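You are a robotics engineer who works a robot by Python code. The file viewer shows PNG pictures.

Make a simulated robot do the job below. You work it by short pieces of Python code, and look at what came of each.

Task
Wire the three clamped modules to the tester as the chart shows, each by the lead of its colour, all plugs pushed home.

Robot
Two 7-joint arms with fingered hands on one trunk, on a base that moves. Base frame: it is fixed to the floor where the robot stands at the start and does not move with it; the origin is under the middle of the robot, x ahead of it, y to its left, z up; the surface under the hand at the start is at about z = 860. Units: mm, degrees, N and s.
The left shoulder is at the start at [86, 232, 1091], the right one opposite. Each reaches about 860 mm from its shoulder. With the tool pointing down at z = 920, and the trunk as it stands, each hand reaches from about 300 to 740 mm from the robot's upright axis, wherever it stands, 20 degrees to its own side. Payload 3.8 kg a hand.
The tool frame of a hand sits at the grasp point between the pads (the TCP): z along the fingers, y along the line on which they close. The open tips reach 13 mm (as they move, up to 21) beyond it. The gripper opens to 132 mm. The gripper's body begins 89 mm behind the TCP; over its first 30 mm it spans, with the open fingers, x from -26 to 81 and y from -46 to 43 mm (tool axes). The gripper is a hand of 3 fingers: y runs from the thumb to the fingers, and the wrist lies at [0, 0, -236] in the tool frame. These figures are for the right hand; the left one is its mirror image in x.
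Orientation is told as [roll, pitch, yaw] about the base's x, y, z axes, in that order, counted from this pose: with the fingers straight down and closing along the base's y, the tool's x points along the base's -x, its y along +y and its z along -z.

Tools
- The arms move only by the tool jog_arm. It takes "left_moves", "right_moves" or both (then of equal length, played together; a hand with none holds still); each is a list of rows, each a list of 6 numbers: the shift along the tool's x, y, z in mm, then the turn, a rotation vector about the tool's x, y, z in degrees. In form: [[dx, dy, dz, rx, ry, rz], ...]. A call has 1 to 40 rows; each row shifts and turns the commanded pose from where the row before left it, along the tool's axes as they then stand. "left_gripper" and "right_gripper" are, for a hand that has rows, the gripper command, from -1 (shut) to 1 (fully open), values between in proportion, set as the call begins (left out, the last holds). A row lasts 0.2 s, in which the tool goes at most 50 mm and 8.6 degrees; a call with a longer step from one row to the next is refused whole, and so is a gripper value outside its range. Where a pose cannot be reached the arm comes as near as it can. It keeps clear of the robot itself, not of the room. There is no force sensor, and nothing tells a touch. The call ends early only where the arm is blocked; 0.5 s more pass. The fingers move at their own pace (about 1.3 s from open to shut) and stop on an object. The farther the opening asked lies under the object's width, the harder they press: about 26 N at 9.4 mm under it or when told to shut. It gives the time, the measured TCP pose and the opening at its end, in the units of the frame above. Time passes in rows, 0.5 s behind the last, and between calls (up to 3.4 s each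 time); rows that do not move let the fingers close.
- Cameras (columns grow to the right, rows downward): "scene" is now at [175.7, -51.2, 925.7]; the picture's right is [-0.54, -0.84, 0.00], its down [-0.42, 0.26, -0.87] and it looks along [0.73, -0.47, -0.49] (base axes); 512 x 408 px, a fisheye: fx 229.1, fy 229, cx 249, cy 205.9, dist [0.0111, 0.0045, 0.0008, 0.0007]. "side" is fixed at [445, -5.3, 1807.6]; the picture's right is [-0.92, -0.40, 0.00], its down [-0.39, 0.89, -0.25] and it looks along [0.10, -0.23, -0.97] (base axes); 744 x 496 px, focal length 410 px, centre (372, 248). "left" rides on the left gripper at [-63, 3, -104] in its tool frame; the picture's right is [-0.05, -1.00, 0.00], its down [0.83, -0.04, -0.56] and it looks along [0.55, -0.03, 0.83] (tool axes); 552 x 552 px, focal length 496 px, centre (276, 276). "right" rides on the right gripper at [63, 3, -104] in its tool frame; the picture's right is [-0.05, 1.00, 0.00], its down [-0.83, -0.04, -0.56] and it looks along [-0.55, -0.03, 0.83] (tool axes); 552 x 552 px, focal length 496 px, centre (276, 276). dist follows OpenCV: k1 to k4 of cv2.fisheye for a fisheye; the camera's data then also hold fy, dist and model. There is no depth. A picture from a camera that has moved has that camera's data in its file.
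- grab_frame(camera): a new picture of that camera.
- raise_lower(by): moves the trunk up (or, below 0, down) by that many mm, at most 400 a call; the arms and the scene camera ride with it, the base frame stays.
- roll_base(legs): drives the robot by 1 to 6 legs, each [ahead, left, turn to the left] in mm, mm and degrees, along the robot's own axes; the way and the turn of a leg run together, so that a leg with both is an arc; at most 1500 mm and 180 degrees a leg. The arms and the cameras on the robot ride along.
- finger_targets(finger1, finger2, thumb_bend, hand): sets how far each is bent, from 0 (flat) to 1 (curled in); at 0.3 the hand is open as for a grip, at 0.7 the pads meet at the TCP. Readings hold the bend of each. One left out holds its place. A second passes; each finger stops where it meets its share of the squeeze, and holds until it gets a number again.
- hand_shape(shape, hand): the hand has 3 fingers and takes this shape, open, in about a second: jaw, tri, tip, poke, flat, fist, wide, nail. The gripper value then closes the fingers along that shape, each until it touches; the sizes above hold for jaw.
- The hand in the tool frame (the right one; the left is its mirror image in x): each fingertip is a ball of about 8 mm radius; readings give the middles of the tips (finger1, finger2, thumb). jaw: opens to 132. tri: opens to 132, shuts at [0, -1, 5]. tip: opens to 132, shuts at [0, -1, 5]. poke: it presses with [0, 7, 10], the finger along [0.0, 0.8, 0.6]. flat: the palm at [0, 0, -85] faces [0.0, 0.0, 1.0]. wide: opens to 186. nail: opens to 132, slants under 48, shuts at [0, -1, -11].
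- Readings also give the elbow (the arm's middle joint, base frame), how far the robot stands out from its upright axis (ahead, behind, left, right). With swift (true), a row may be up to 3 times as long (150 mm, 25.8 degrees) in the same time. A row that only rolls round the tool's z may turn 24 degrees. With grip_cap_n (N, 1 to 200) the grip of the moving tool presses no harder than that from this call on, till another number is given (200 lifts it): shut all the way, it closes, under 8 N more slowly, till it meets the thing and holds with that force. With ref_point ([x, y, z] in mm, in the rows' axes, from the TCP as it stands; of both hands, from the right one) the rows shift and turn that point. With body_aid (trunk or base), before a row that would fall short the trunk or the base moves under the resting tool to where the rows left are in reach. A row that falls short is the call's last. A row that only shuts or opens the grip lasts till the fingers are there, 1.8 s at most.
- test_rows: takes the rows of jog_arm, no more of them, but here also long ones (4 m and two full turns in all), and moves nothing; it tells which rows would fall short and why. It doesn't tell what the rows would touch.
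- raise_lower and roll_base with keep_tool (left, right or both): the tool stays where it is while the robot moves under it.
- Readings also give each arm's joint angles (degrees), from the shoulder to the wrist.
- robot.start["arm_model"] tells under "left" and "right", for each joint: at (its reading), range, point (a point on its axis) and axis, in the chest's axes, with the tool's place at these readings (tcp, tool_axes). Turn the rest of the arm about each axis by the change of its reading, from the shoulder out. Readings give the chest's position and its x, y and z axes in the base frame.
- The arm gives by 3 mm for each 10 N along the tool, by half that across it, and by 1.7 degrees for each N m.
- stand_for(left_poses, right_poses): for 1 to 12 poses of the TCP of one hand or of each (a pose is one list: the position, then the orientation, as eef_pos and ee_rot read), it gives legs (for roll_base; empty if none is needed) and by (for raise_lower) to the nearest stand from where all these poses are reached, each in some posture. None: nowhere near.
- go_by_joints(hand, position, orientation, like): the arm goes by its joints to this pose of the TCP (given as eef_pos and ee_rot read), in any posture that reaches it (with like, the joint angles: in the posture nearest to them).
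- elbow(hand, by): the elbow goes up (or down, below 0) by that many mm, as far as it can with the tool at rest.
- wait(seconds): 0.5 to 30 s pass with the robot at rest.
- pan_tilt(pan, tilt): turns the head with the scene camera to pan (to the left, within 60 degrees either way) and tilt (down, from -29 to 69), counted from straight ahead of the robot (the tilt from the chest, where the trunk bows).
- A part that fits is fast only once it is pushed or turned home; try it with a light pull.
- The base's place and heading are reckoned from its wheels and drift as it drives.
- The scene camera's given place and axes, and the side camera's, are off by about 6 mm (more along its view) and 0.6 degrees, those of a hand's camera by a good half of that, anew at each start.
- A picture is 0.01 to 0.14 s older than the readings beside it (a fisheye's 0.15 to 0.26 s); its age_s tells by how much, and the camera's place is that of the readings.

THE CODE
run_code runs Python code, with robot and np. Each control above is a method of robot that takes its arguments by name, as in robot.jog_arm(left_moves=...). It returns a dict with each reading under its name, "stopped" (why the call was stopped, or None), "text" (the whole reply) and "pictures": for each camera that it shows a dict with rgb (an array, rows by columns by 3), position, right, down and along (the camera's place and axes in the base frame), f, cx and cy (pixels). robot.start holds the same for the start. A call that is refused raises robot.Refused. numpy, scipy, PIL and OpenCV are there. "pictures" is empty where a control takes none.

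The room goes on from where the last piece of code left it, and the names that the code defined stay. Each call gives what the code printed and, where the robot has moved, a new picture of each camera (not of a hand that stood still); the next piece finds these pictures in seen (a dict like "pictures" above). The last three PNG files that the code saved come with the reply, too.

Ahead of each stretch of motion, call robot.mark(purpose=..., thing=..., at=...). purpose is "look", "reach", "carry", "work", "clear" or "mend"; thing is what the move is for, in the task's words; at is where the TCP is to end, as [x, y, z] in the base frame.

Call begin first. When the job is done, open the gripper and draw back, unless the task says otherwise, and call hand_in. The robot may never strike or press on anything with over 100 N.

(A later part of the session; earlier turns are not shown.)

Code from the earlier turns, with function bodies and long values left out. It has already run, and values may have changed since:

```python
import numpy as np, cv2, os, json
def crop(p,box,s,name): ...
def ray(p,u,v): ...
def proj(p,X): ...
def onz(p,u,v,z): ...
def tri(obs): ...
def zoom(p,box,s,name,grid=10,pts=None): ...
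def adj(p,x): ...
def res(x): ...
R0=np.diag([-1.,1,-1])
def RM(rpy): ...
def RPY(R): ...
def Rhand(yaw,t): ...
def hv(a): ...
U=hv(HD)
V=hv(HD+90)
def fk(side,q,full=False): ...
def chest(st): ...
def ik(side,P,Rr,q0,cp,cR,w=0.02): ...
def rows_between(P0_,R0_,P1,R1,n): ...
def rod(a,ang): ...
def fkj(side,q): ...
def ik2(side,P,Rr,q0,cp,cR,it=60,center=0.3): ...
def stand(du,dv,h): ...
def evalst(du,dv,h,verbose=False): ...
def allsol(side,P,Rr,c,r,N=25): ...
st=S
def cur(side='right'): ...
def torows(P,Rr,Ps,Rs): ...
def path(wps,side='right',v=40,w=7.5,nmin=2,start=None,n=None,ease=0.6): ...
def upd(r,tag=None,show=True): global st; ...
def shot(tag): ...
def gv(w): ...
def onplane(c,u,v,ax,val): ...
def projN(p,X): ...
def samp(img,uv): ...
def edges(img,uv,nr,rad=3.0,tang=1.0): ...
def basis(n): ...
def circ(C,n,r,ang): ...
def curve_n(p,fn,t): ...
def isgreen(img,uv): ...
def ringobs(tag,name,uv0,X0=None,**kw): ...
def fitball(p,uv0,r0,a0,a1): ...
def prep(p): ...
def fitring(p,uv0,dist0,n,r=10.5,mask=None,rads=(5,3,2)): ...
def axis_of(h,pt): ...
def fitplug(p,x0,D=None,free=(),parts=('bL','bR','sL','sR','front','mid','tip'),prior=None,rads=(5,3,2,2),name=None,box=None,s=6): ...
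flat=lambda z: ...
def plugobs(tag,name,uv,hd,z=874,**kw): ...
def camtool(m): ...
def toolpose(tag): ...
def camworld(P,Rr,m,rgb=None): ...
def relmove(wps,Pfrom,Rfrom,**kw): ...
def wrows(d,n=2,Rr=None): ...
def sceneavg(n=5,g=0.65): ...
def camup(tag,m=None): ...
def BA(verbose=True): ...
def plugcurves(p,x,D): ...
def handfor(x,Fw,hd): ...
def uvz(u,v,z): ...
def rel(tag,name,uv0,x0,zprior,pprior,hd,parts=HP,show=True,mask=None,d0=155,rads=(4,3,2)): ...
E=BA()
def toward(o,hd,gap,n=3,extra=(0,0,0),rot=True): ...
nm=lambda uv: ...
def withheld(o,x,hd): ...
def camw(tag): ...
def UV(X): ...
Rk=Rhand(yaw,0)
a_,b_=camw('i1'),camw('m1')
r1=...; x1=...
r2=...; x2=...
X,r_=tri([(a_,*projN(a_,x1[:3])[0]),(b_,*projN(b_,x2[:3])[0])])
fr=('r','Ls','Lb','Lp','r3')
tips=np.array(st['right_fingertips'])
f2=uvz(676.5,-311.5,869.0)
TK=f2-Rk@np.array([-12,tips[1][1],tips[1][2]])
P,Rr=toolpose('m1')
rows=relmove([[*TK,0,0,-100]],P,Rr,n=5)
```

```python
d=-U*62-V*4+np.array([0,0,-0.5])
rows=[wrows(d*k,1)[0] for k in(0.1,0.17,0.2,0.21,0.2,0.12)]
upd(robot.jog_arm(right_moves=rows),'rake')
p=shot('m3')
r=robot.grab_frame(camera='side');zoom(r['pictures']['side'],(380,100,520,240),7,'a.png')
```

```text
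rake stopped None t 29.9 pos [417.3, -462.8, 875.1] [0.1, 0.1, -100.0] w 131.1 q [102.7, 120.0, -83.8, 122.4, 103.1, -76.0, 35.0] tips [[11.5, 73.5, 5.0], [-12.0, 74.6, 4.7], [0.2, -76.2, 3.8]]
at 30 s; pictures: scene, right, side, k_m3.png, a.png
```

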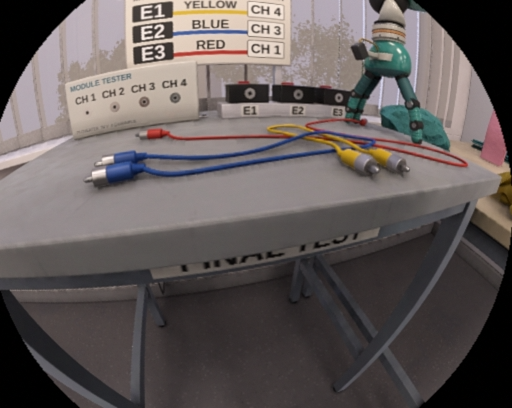

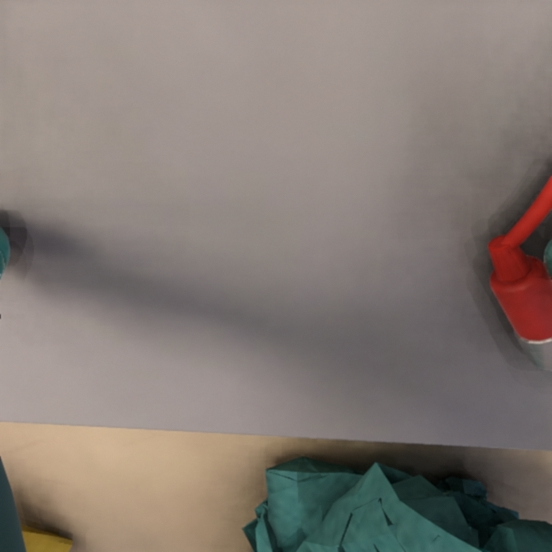

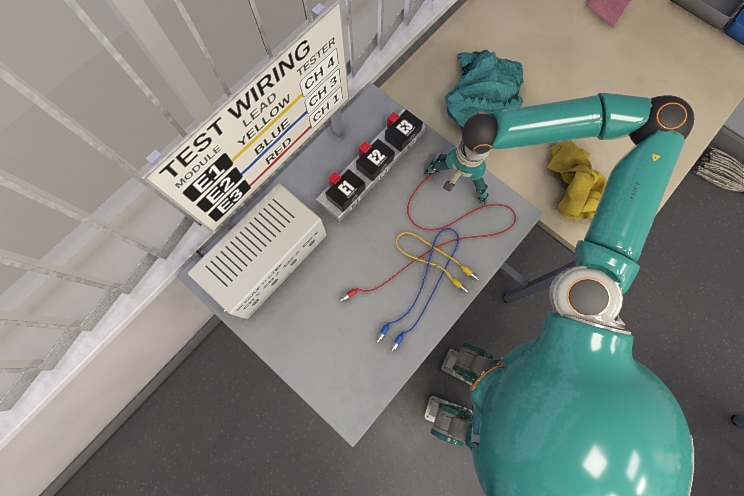

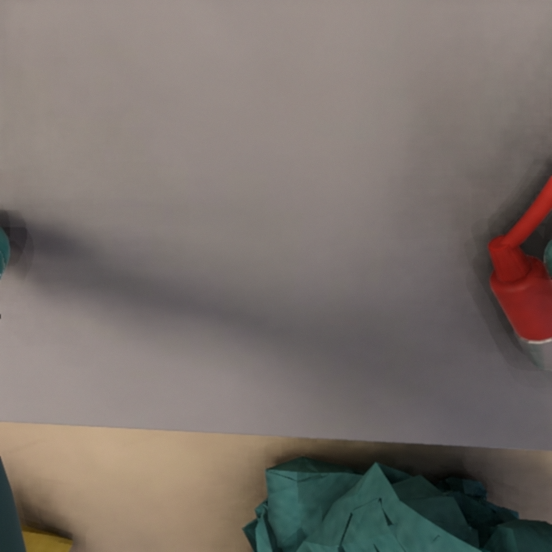

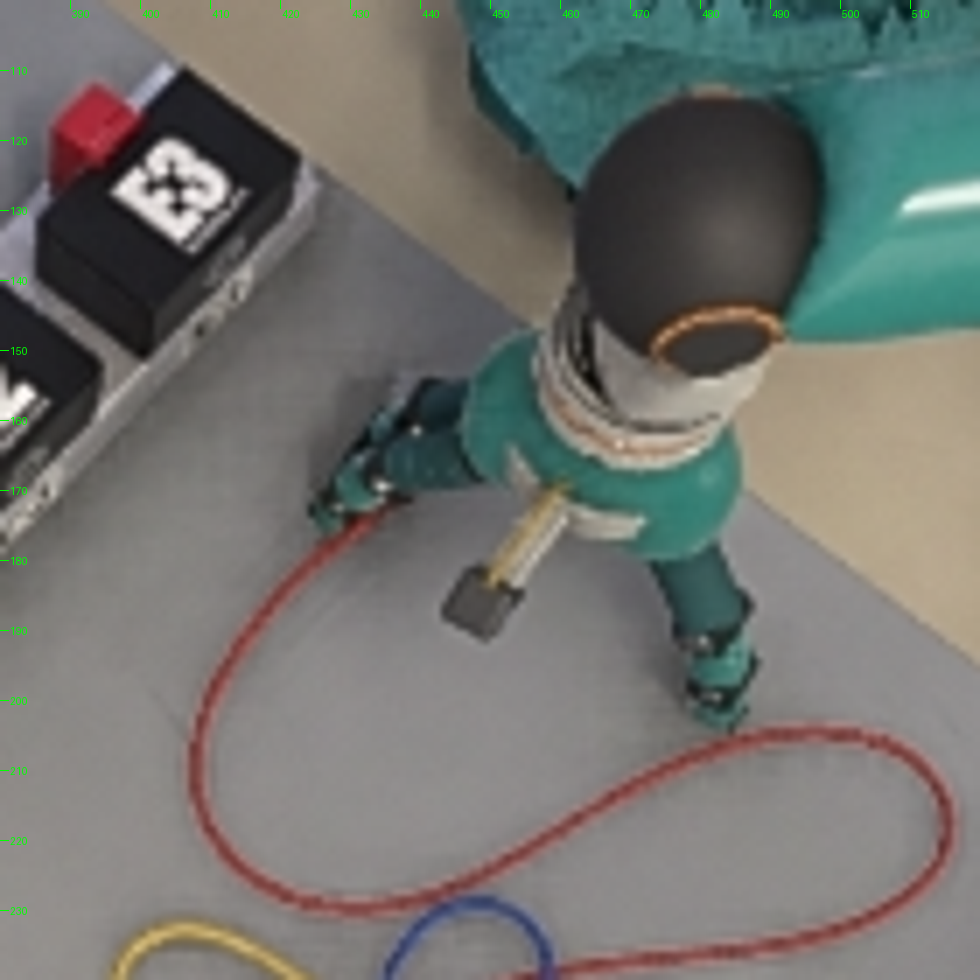

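```python
cw=camw('m3')
x,rms,_=fitplug(cw,[*onz(cw,548,352,867.2),-66,0],prior=flat(867.2),parts=('bL','bR','mid','rL','root','end'),rads=(8,5,3,2),name='a.png',box=(440,220,552,380));print(x,rms,UV(x[:3]))
e_=onz(cw,499,243,867.2);m_=onz(cw,535,329,867.2);print(UV(e_),UV(m_),np.degrees(np.arctan2(*(m_-e_)[1::-1])))
```

```text
[ 489.59 -518.94  867.2   -58.21   -0.  ] 1.035175258768119 [ 624.19 -345.53  867.2 ]
[ 595.4  -313.61  867.2 ] [ 614.73 -340.17  867.2 ] -71.64764221027605
at 30 s; pictures: a.png
```

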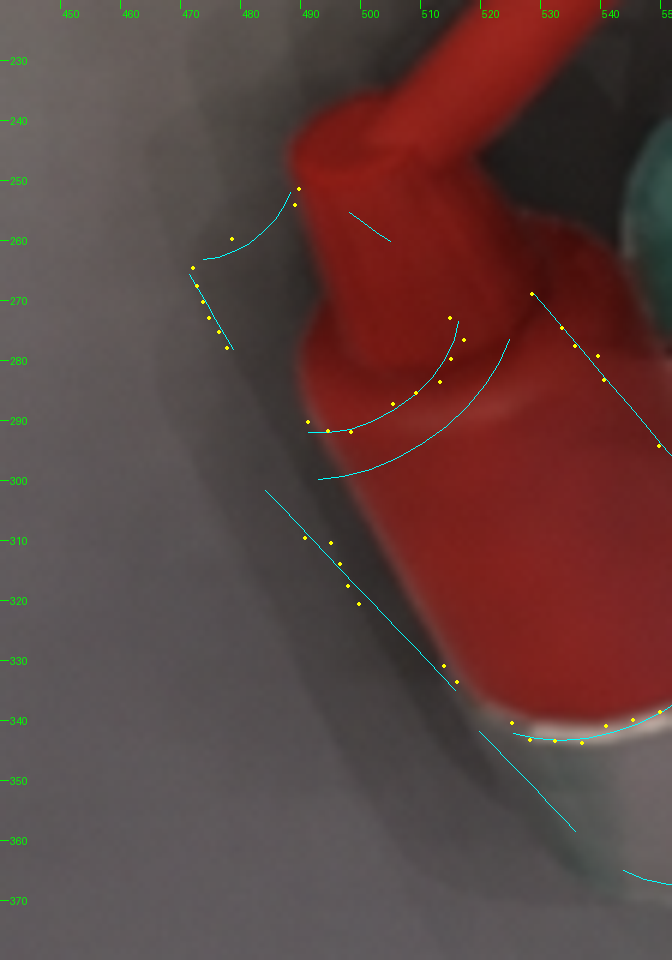

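```python
hd=-69.
G=e_+hv(hd)*(43.4-21.5)
P,Rr=toolpose('m3')
rows=relmove([[*(P+U*6+[0,0,22]),0,0,-98],[G[0],G[1],897,0,-3,hd]],P,Rr,v=14,w=5)
print(len(rows))
upd(robot.jog_arm(right_moves=rows,right_gripper=gv(26)),'over')
p=shot('m4')
```

```text
8
over stopped None t 32.0 pos [480.6, -501.8, 894.4] [-0.2, -3.2, -69.2] w 29.5 q [102.5, 111.8, -79.6, 107.5, 101.6, -81.8, -1.1] tips [[11.0, 20.5, -10.5], [-11.7, 21.1, -11.2], [-0.4, -26.0, -11.8]]
at 32 s; pictures: scene, right, side, k_m4.png
```

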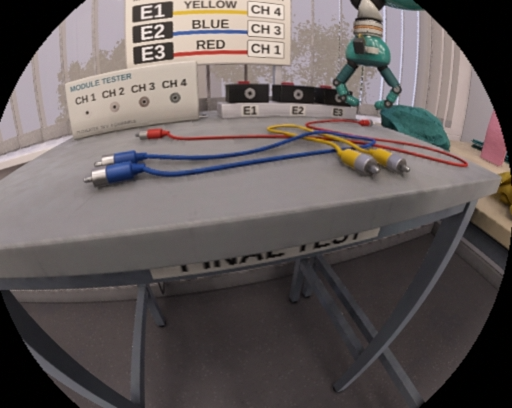

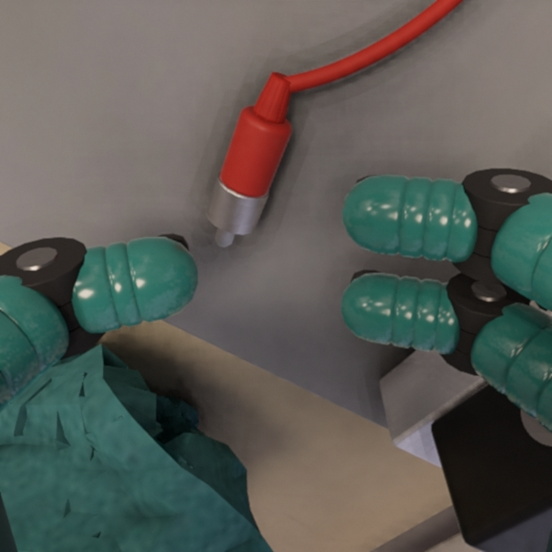

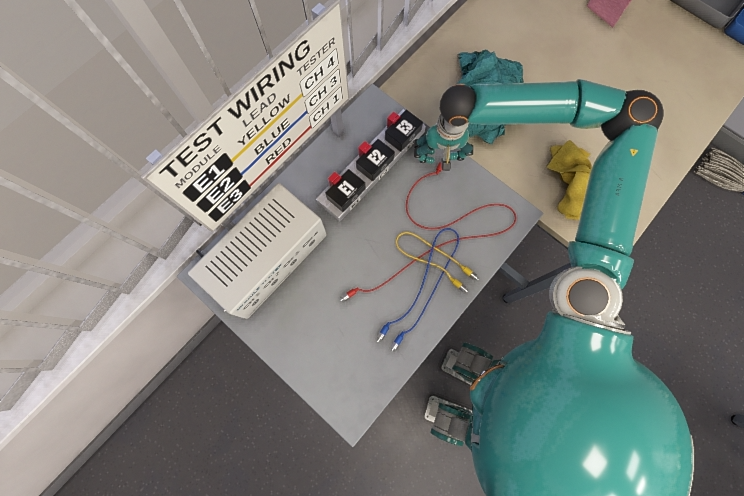

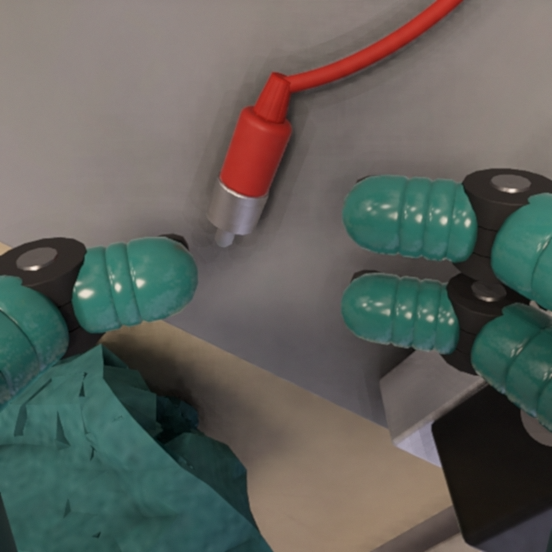

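```python
p=shot('m4');cw=camw('m4')
def findplug(tag,uvF,uvE,z=867.2,name=None,parts=('bL','bR','front','mid','tip','rL','rR','root'),rads=(4,3,2)):
    cw=camw(tag);f=onz(cw,*uvF,z);e=onz(cw,*uvE,z);h=np.degrees(np.arctan2(*(f-e)[1::-1]))
    x,rms,_=fitplug(cw,[*f,h,0],prior=flat(z),parts=parts,rads=rads,name=name)
    print(tag,'plug',x,'uv',UV(x[:3]),'rms %.2f'%rms,'len',round(np.linalg.norm(f-e),1));return x
x=findplug('m4',(230,224),(280,77),name='a.png')
zoom(sceneavg(),(320,30,420,140),10,'b.png',grid=10)
c=camtool(E['m'])
print('thumb dip',onplane(c,37,258,0,10),'f1 dip',onplane(c,511,183,0,22),'f2 dip',onplane(c,489,291,0,-2))
print('tips',onplane(c,156,278,0,0),onplane(c,384,215,0,12),onplane(c,375,307,0,-12))
print('nails',onplane(c,183,238,0,5),onplane(c,358,181,0,17),onplane(c,354,273,0,-7))
zoom(p,(120,160,430,360),3,'c.png')
```

```text
m4 plug [ 470.87 -515.29  867.18  -92.33   -0.01] uv [ 605.25 -347.74  867.18] rms 0.82 len 43.8
thumb dip [ 10.   -46.52 -19.19] f1 dip [ 22.    40.51 -22.49] f2 dip [ -2.    41.83 -20.39]
tips [  0.   -26.41 -12.94] [ 12.    21.55 -12.38] [-12.    21.27 -10.94]
nails [  5.   -21.05  -4.88] [17.   17.03 -6.49] [-7.   17.24 -4.07]
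at 32 s; pictures: a.png, b.png, c.png
```

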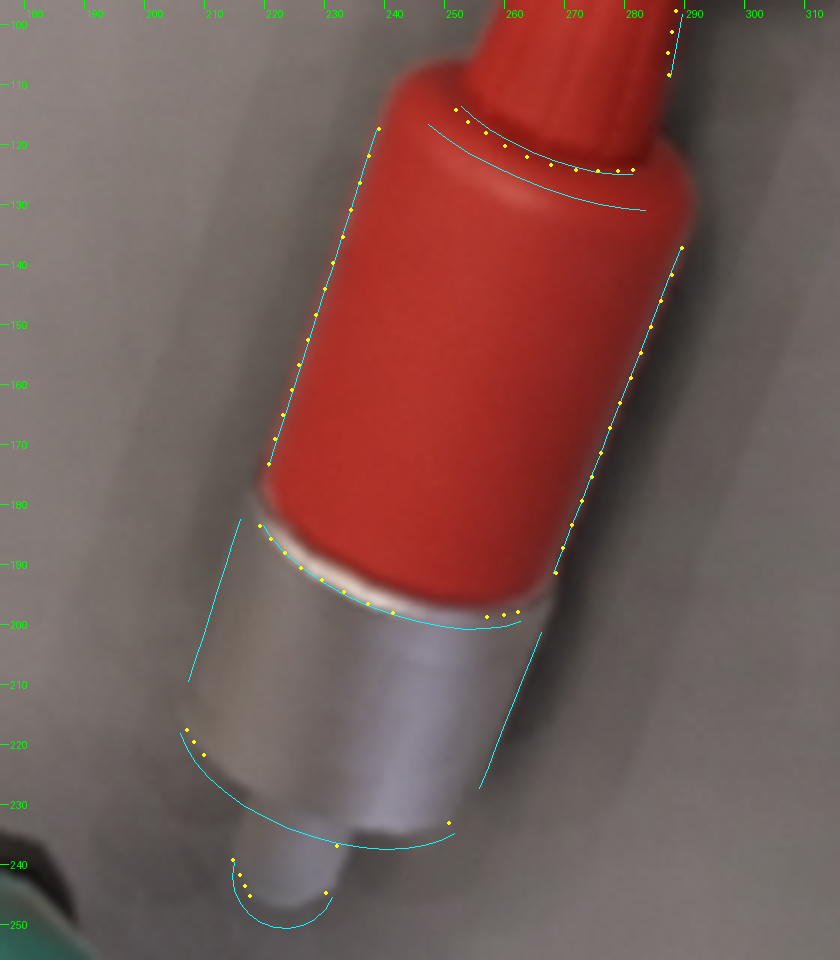

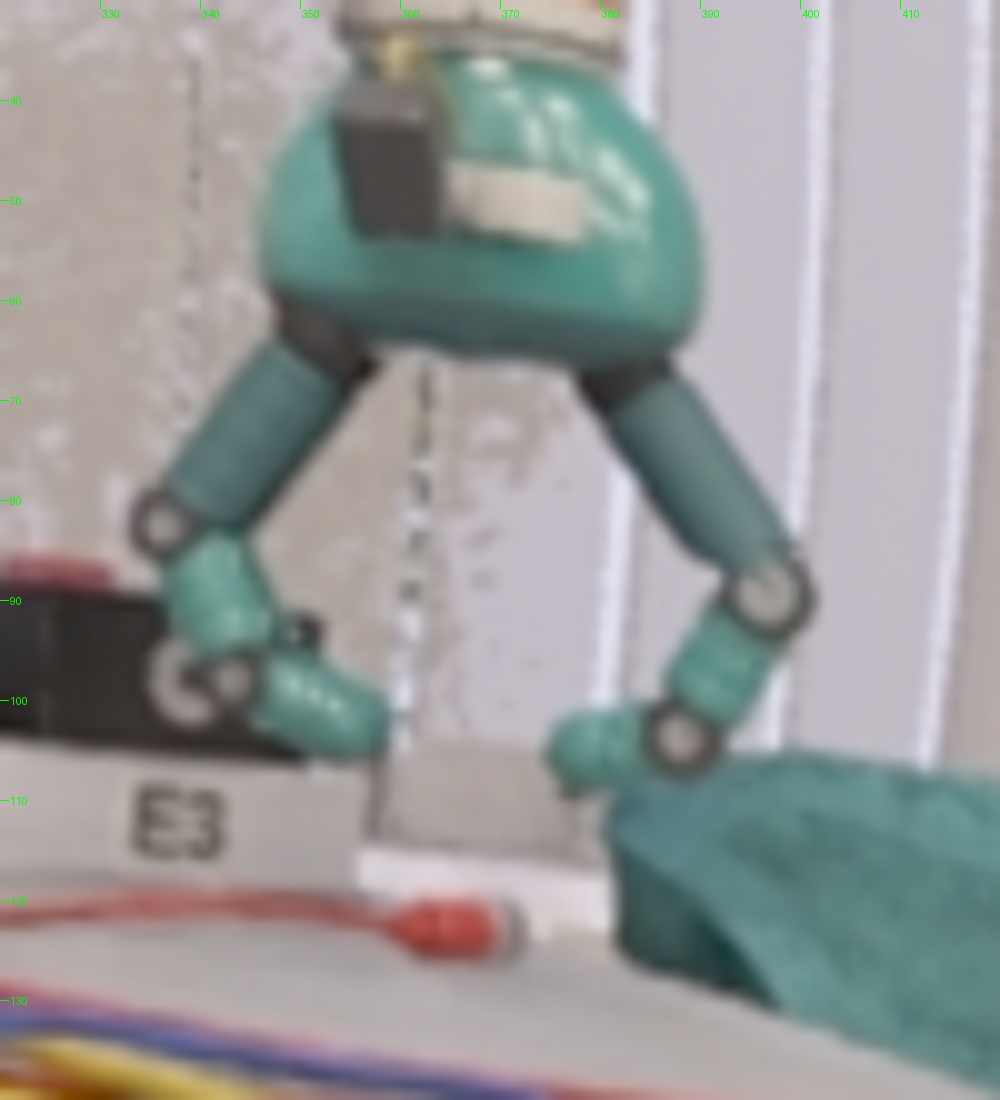

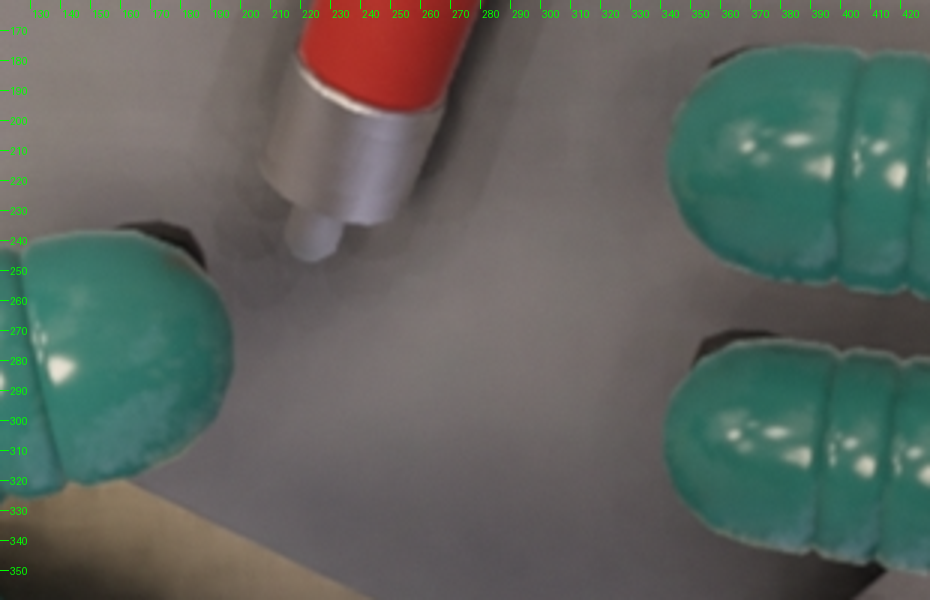

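```python
x=findplug('m4',(230.5,221.5),(280,77),rads=(3,2,2))
def grasp_pose(x,t=2.0,back=22.3,dz=0.,ztip=-9.5):
    Rg=Rhand(x[3],t);Pg=np.array(x[:3])-hv(x[3])*(back-ztip*np.sin(np.radians(t))*0)-Rg@np.array([0,0,ztip]);Pg[2]=858.5+dz
    return [*Pg,0,-t,x[3]]
g=grasp_pose(x,dz=4.0);print(np.array(g))
P,Rr=toolpose('m4')
mid=[g[0],g[1],876,0,-2,g[5]]
rows=relmove([mid,g],P,Rr,v=9,w=6);print(len(rows))
upd(robot.jog_arm(right_moves=rows),'down')
p=shot('m5')
zoom(p,(130,140,430,400),4,'a.png')
zoom(sceneavg(),(330,90,410,140),13,'b.png',grid=5)
```

```text
m4 plug [ 470.7  -514.4   867.12  -92.87   -0.04] uv [ 604.82 -346.94  867.12] rms 0.51 len 43.0
[ 471.8  -492.46  862.5     0.     -2.    -92.87]
6
down stopped None t 33.5 pos [470.5, -491.9, 863.9] [-0.2, -1.7, -92.9] w 25.4 q [98.3, 111.7, -80.7, 109.7, 101.7, -77.1, 23.8] tips [[11.0, 20.5, -10.5], [-12.5, 20.3, -10.9], [0.1, -22.4, -12.2]]
at 34 s; pictures: scene, right, side, k_m5.png, a.png, b.png
```

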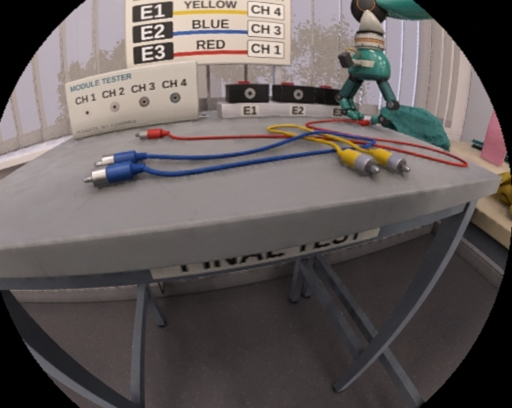

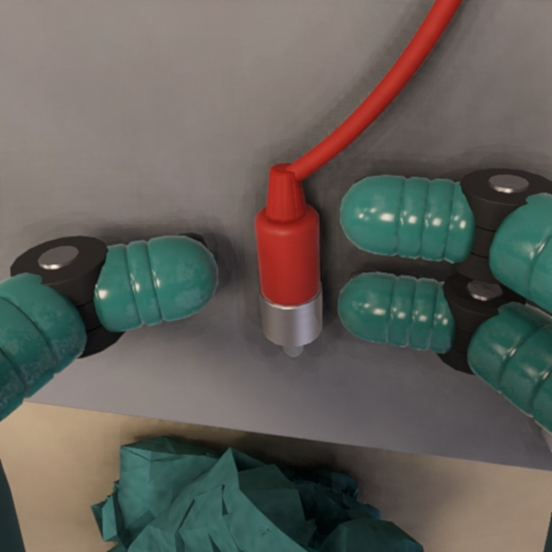

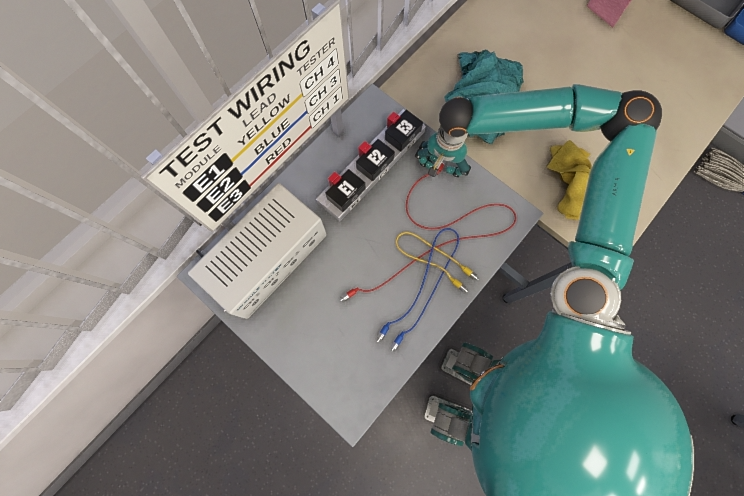

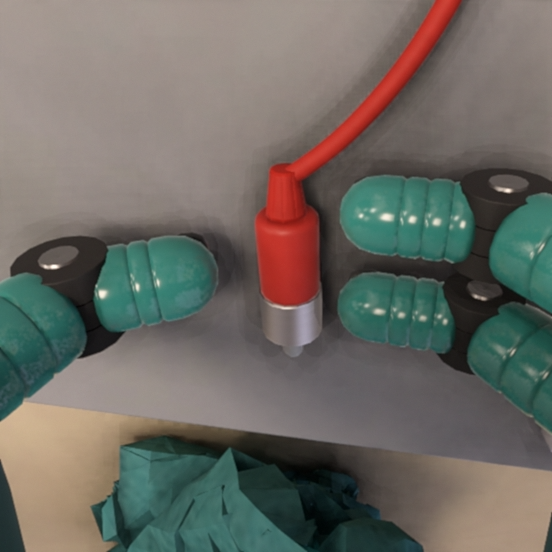

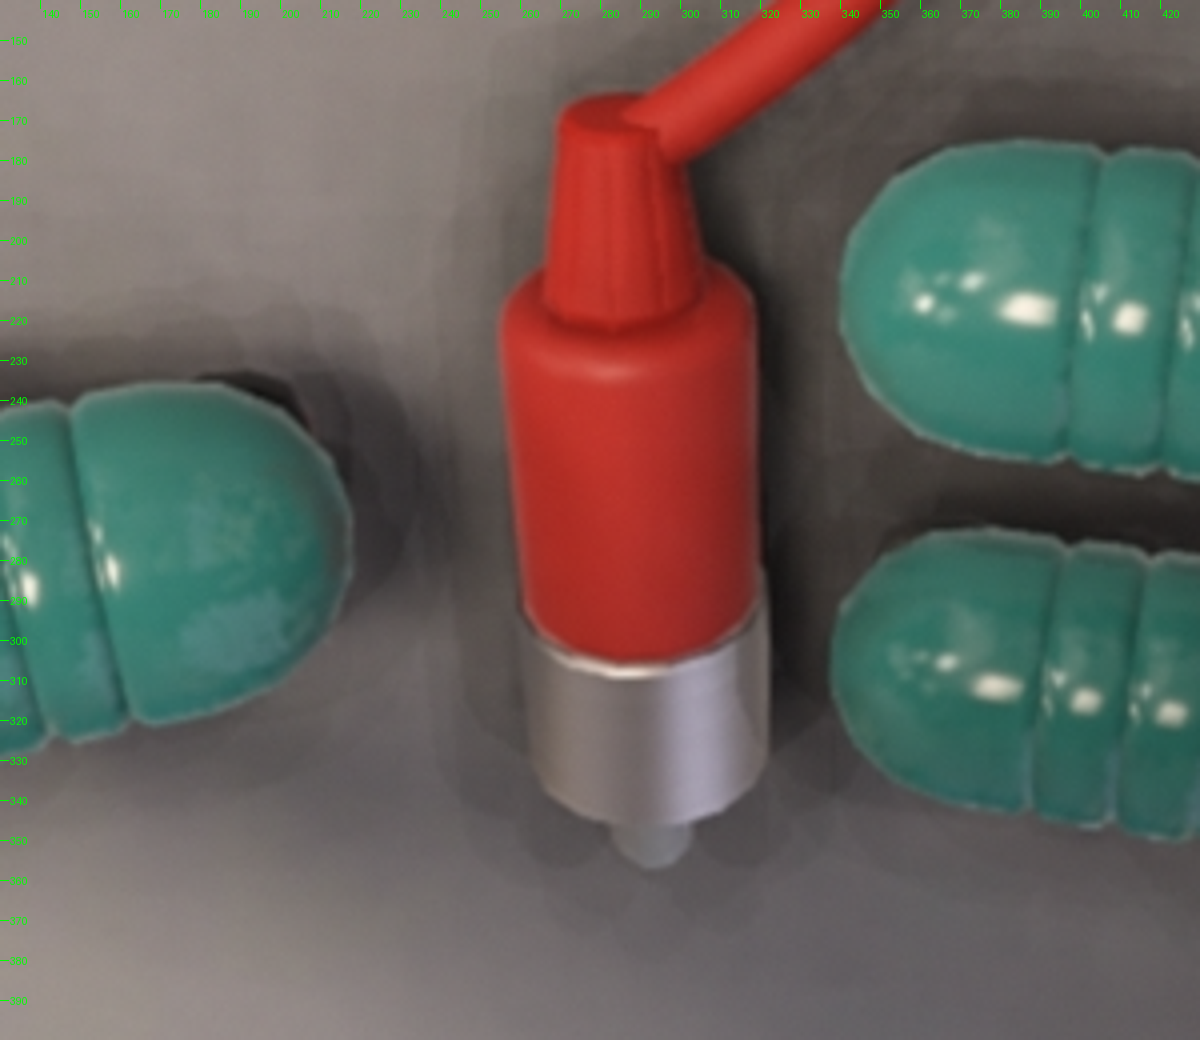

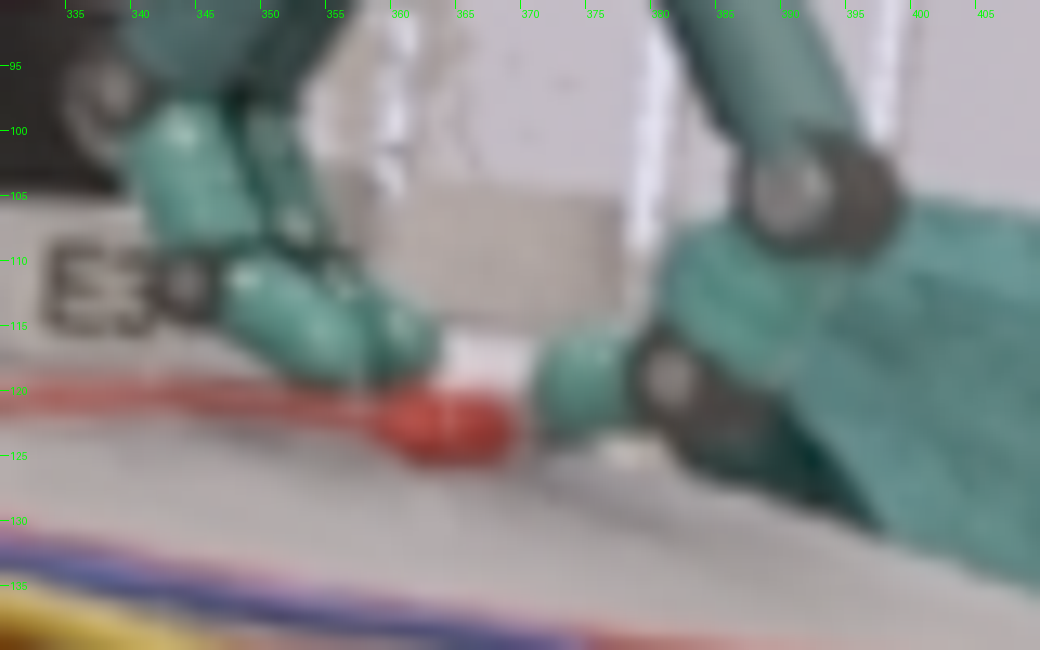

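```python
AP=('bL','bR','front','mid','tip','rL','rR','root','end')
x,rms,sd_=fitplug(camup('m5'),[22,1.5,3.5,0,-1.8],parts=AP,prior=lambda x:np.array([(x[4]+1.8)*5]),rads=(6,4,3,2),name='a.png',box=(225,150,355,370),s=4);print(x,rms,toolpose('m5')[0])
P,Rr=toolpose('m5')
Ft=R0@x[:3]
want=np.array([-22.3,-0.3,Ft[2]])
d=Rr@(Ft-want);d[2]=-6.5;print(d)
upd(robot.jog_arm(right_moves=wrows(d*0.7,1)+wrows(d*0.3,1)),'down')
p=shot('m6')
x6,rms,sd_=fitplug(camup('m6'),[22,-0.3,x[2]+5.5,x[3],-1.8],parts=AP,prior=lambda x:np.array([(x[4]+1.8)*5]),rads=(8,5,3,2),name='b.png',box=(215,160,345,390),s=4);print(x6,rms,toolpose('m6')[0])
```

```text
[23.07  2.14  3.    0.01 -2.3 ] 0.5309221903778256 [ 470.75 -492.19  864.43]
[ 2.4  -0.88 -6.5 ]
down stopped None t 34.3 pos [473.5, -492.9, 857.7] [-0.2, -1.7, -92.8] w 25.4 q [97.7, 110.9, -81.0, 109.0, 101.3, -76.2, 23.6] tips [[11.0, 20.5, -10.5], [-12.5, 20.3, -10.9], [0.1, -22.4, -12.2]]
[22.45 -1.53  9.49 -0.06 -2.22] 0.5308702223612711 [ 473.91 -492.54  857.8 ]
at 34 s; pictures: scene, right, side, a.png, k_m6.png, b.png
```

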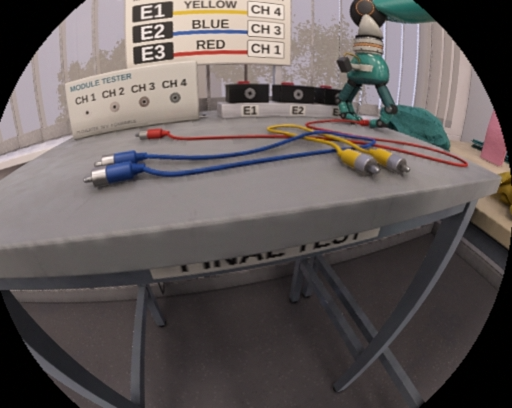

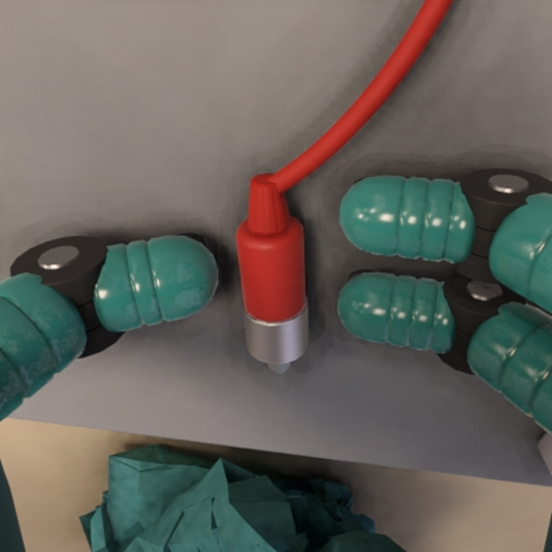

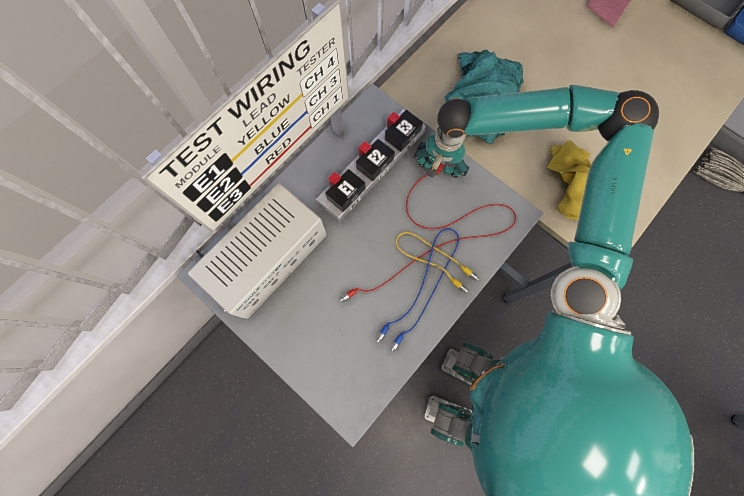

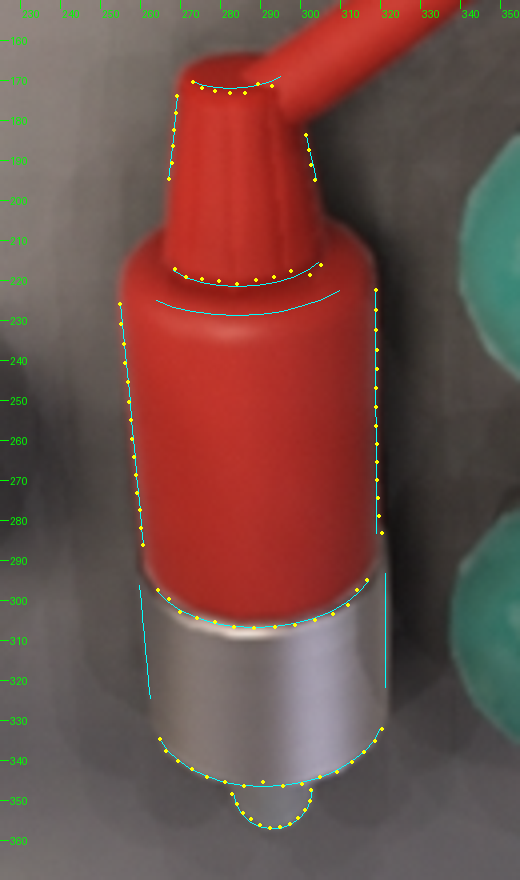

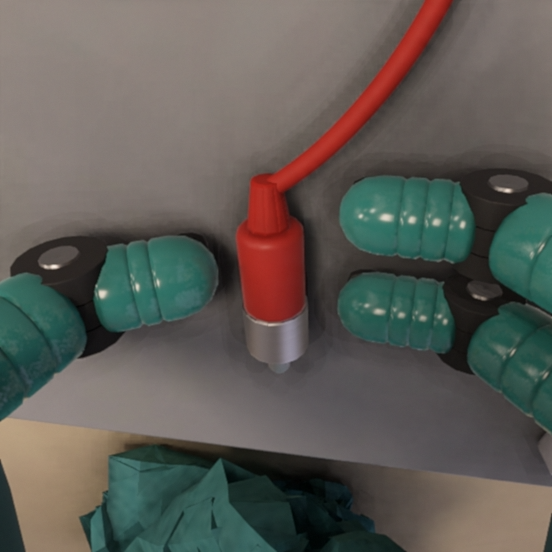

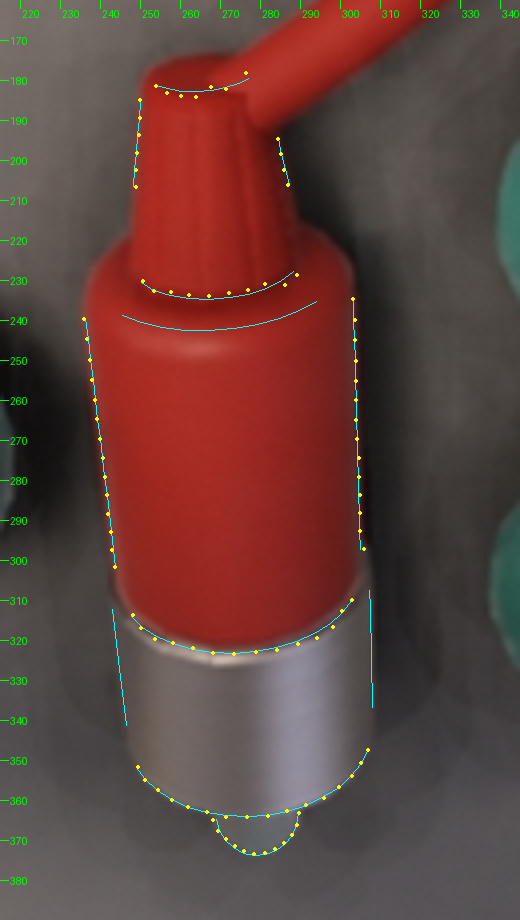

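```python
upd(robot.jog_arm(right_moves=wrows([0,0,-2.0],1)),'down')
p=shot('m7')
x7,rms,sd_=fitplug(camup('m7'),[22.4,-1.5,10.5,0,-1.8],parts=AP,prior=lambda x:np.array([(x[4]+1.8)*5]),rads=(6,4,3,2));print(x7,rms,toolpose('m7')[0])
upd(robot.jog_arm(right_moves=[[0]*6],right_gripper=-1),'grip')
p=shot('g3')
zoom(p,(150,150,430,400),4,'a.png')
zoom(sceneavg(),(335,95,400,135),16,'b.png',grid=5)
```

```text
down stopped None t 34.6 pos [473.5, -493.1, 857.6] [-0.1, -1.7, -92.9] w 25.8 q [97.5, 111.0, -81.1, 109.0, 101.3, -75.9, 23.5] tips [[12.0, 21.0, -11.9], [-12.5, 20.3, -10.9], [0.1, -22.4, -12.2]]
[22.46 -1.8   9.99 -0.12 -2.16] 0.591688173525337 [ 474.16 -492.25  857.02]
grip stopped None t 35.5 pos [473.4, -492.9, 857.4] [0.0, -1.8, -93.0] w 11.7 q [97.5, 111.0, -81.1, 109.2, 101.2, -75.8, 23.7] tips [[12.8, 13.0, -11.0], [-11.9, 12.8, -11.0], [0.1, -16.0, -12.1]]
at 35 s; pictures: scene, right, side, k_g3.png, a.png, b.png
```

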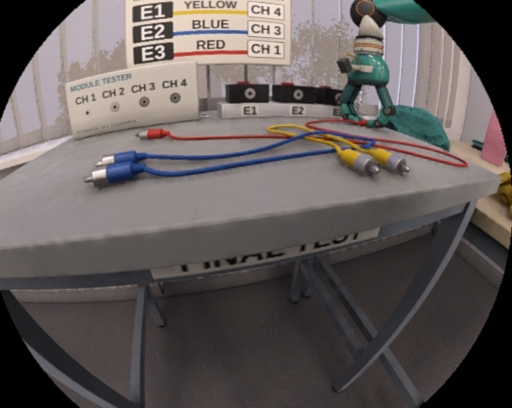

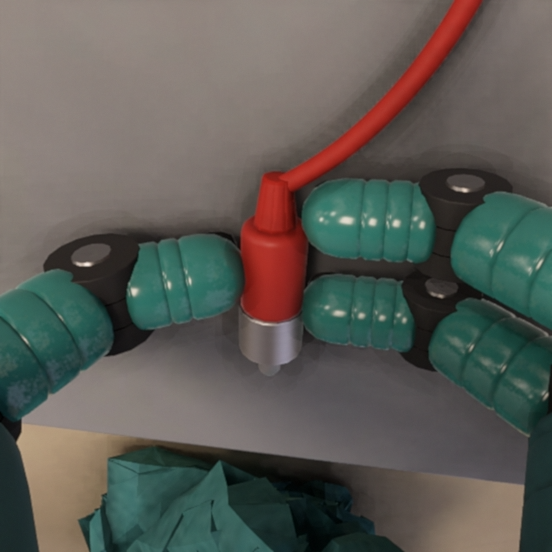

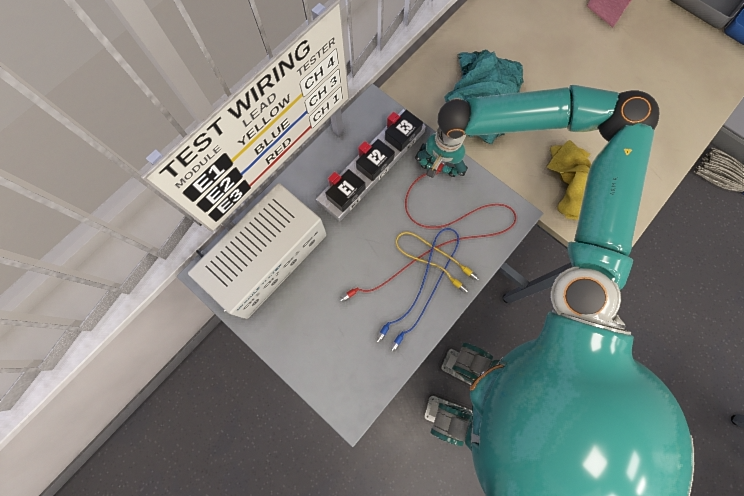

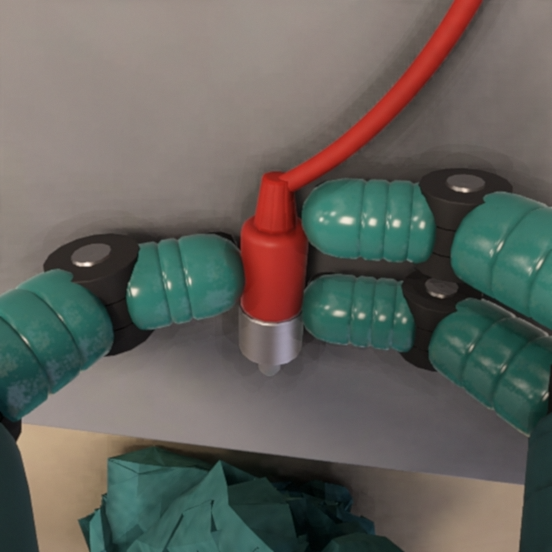

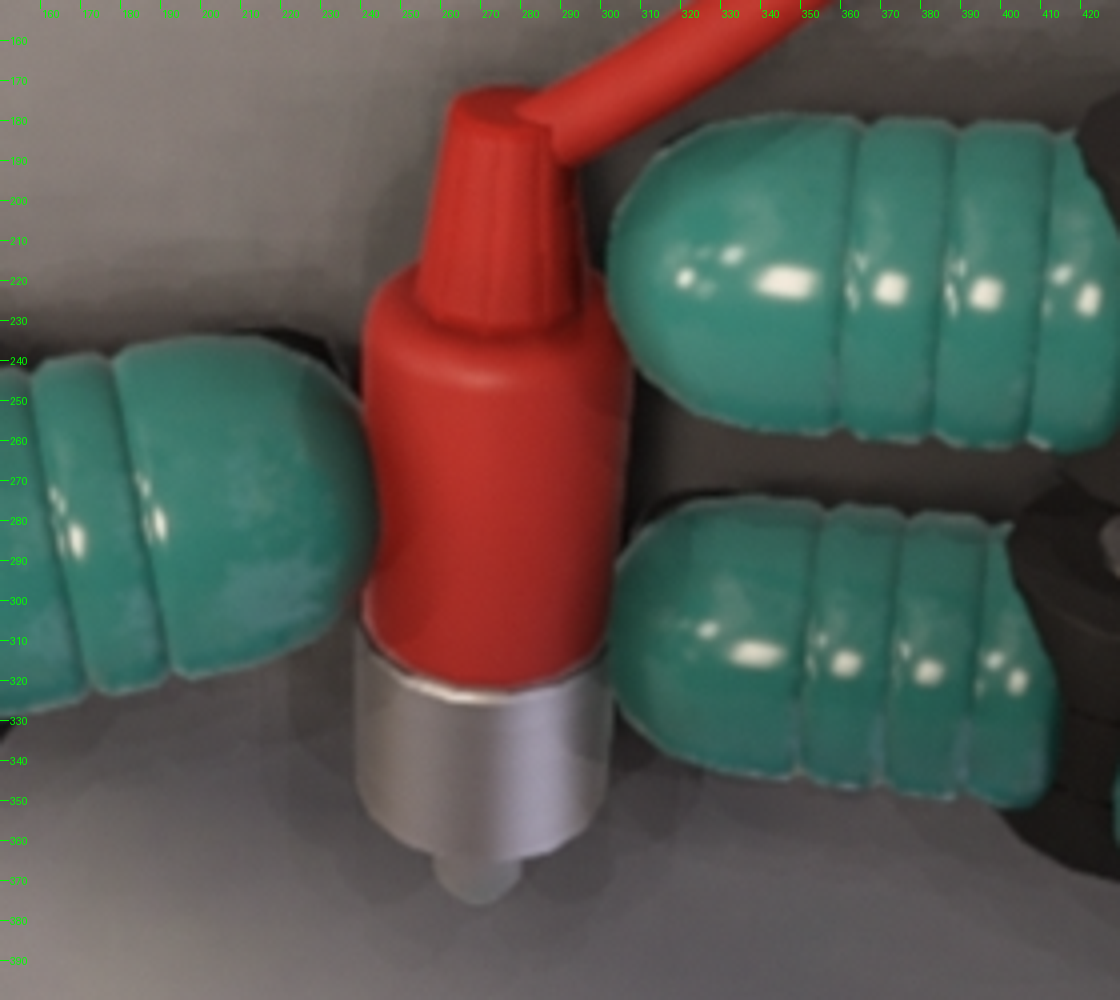

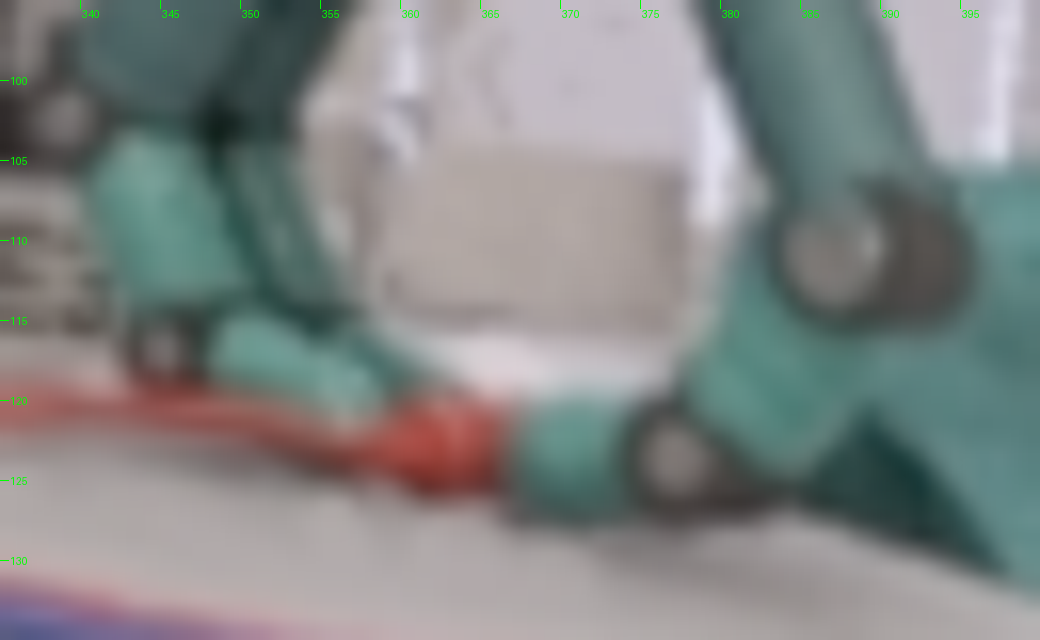

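```python
HP=('bL','bR','sL','front','mid','rL','root','tip','end')
xg,rms,sd_=fitplug(camup('g3'),[22.2,-3,10,-4.5,-2],parts=HP,prior=lambda x:np.array([(x[4]+2.1)*2,(x[2]-10)*1]),rads=(6,4,3,2),name='a.png',box=(215,160,345,390),s=4);print(xg,rms)
pre=handfor(xg,E['so']['E3']-hv(E['hM'])*(10+15),E['hM']);print(np.array(pre),UV(pre[:3]))
P,Rr=toolpose('g3')
robot.mark(purpose='carry',thing='red lead to module E3',at=[float(a) for a in pre[:3]])
rows=relmove([[*(P+[0,0,16]),0,-1.8,-91],[*uvz(610,-323,898),0,-2,-50],pre],P,Rr,v=12,w=7);print(len(rows))
print(robot.test_rows(right_moves=rows)['text'])
upd(robot.jog_arm(right_moves=rows),'carry')
robot.wait(seconds=0.5) if False else None
p=shot('c3')
zoom(p,(190,160,370,440),4,'b.png')
```

```text
[21.81 -3.31 10.63 -5.62 -1.3 ] 0.616701212517404
[ 515.8  -502.1   899.39    0.     -1.3   -12.19] [ 644.04 -321.51  899.39]
14
every row is in reach
right fingertips at the last pose, as now bent (base frame): [[505.0, -488.0, 908.0], [528.0, -494.0, 909.0], [510.0, -519.0, 910.0]]
carry stopped None t 38.8 pos [513.3, -504.5, 898.8] [-0.1, -1.2, -12.1] w 7.9 q [103.9, 106.5, -80.8, 98.5, 103.8, -82.3, -62.1] tips [[11.7, 11.3, -11.0], [-11.7, 10.8, -11.3], [-0.2, -12.9, -13.0]]
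at 39 s; pictures: scene, right, side, a.png, k_c3.png, b.png
```

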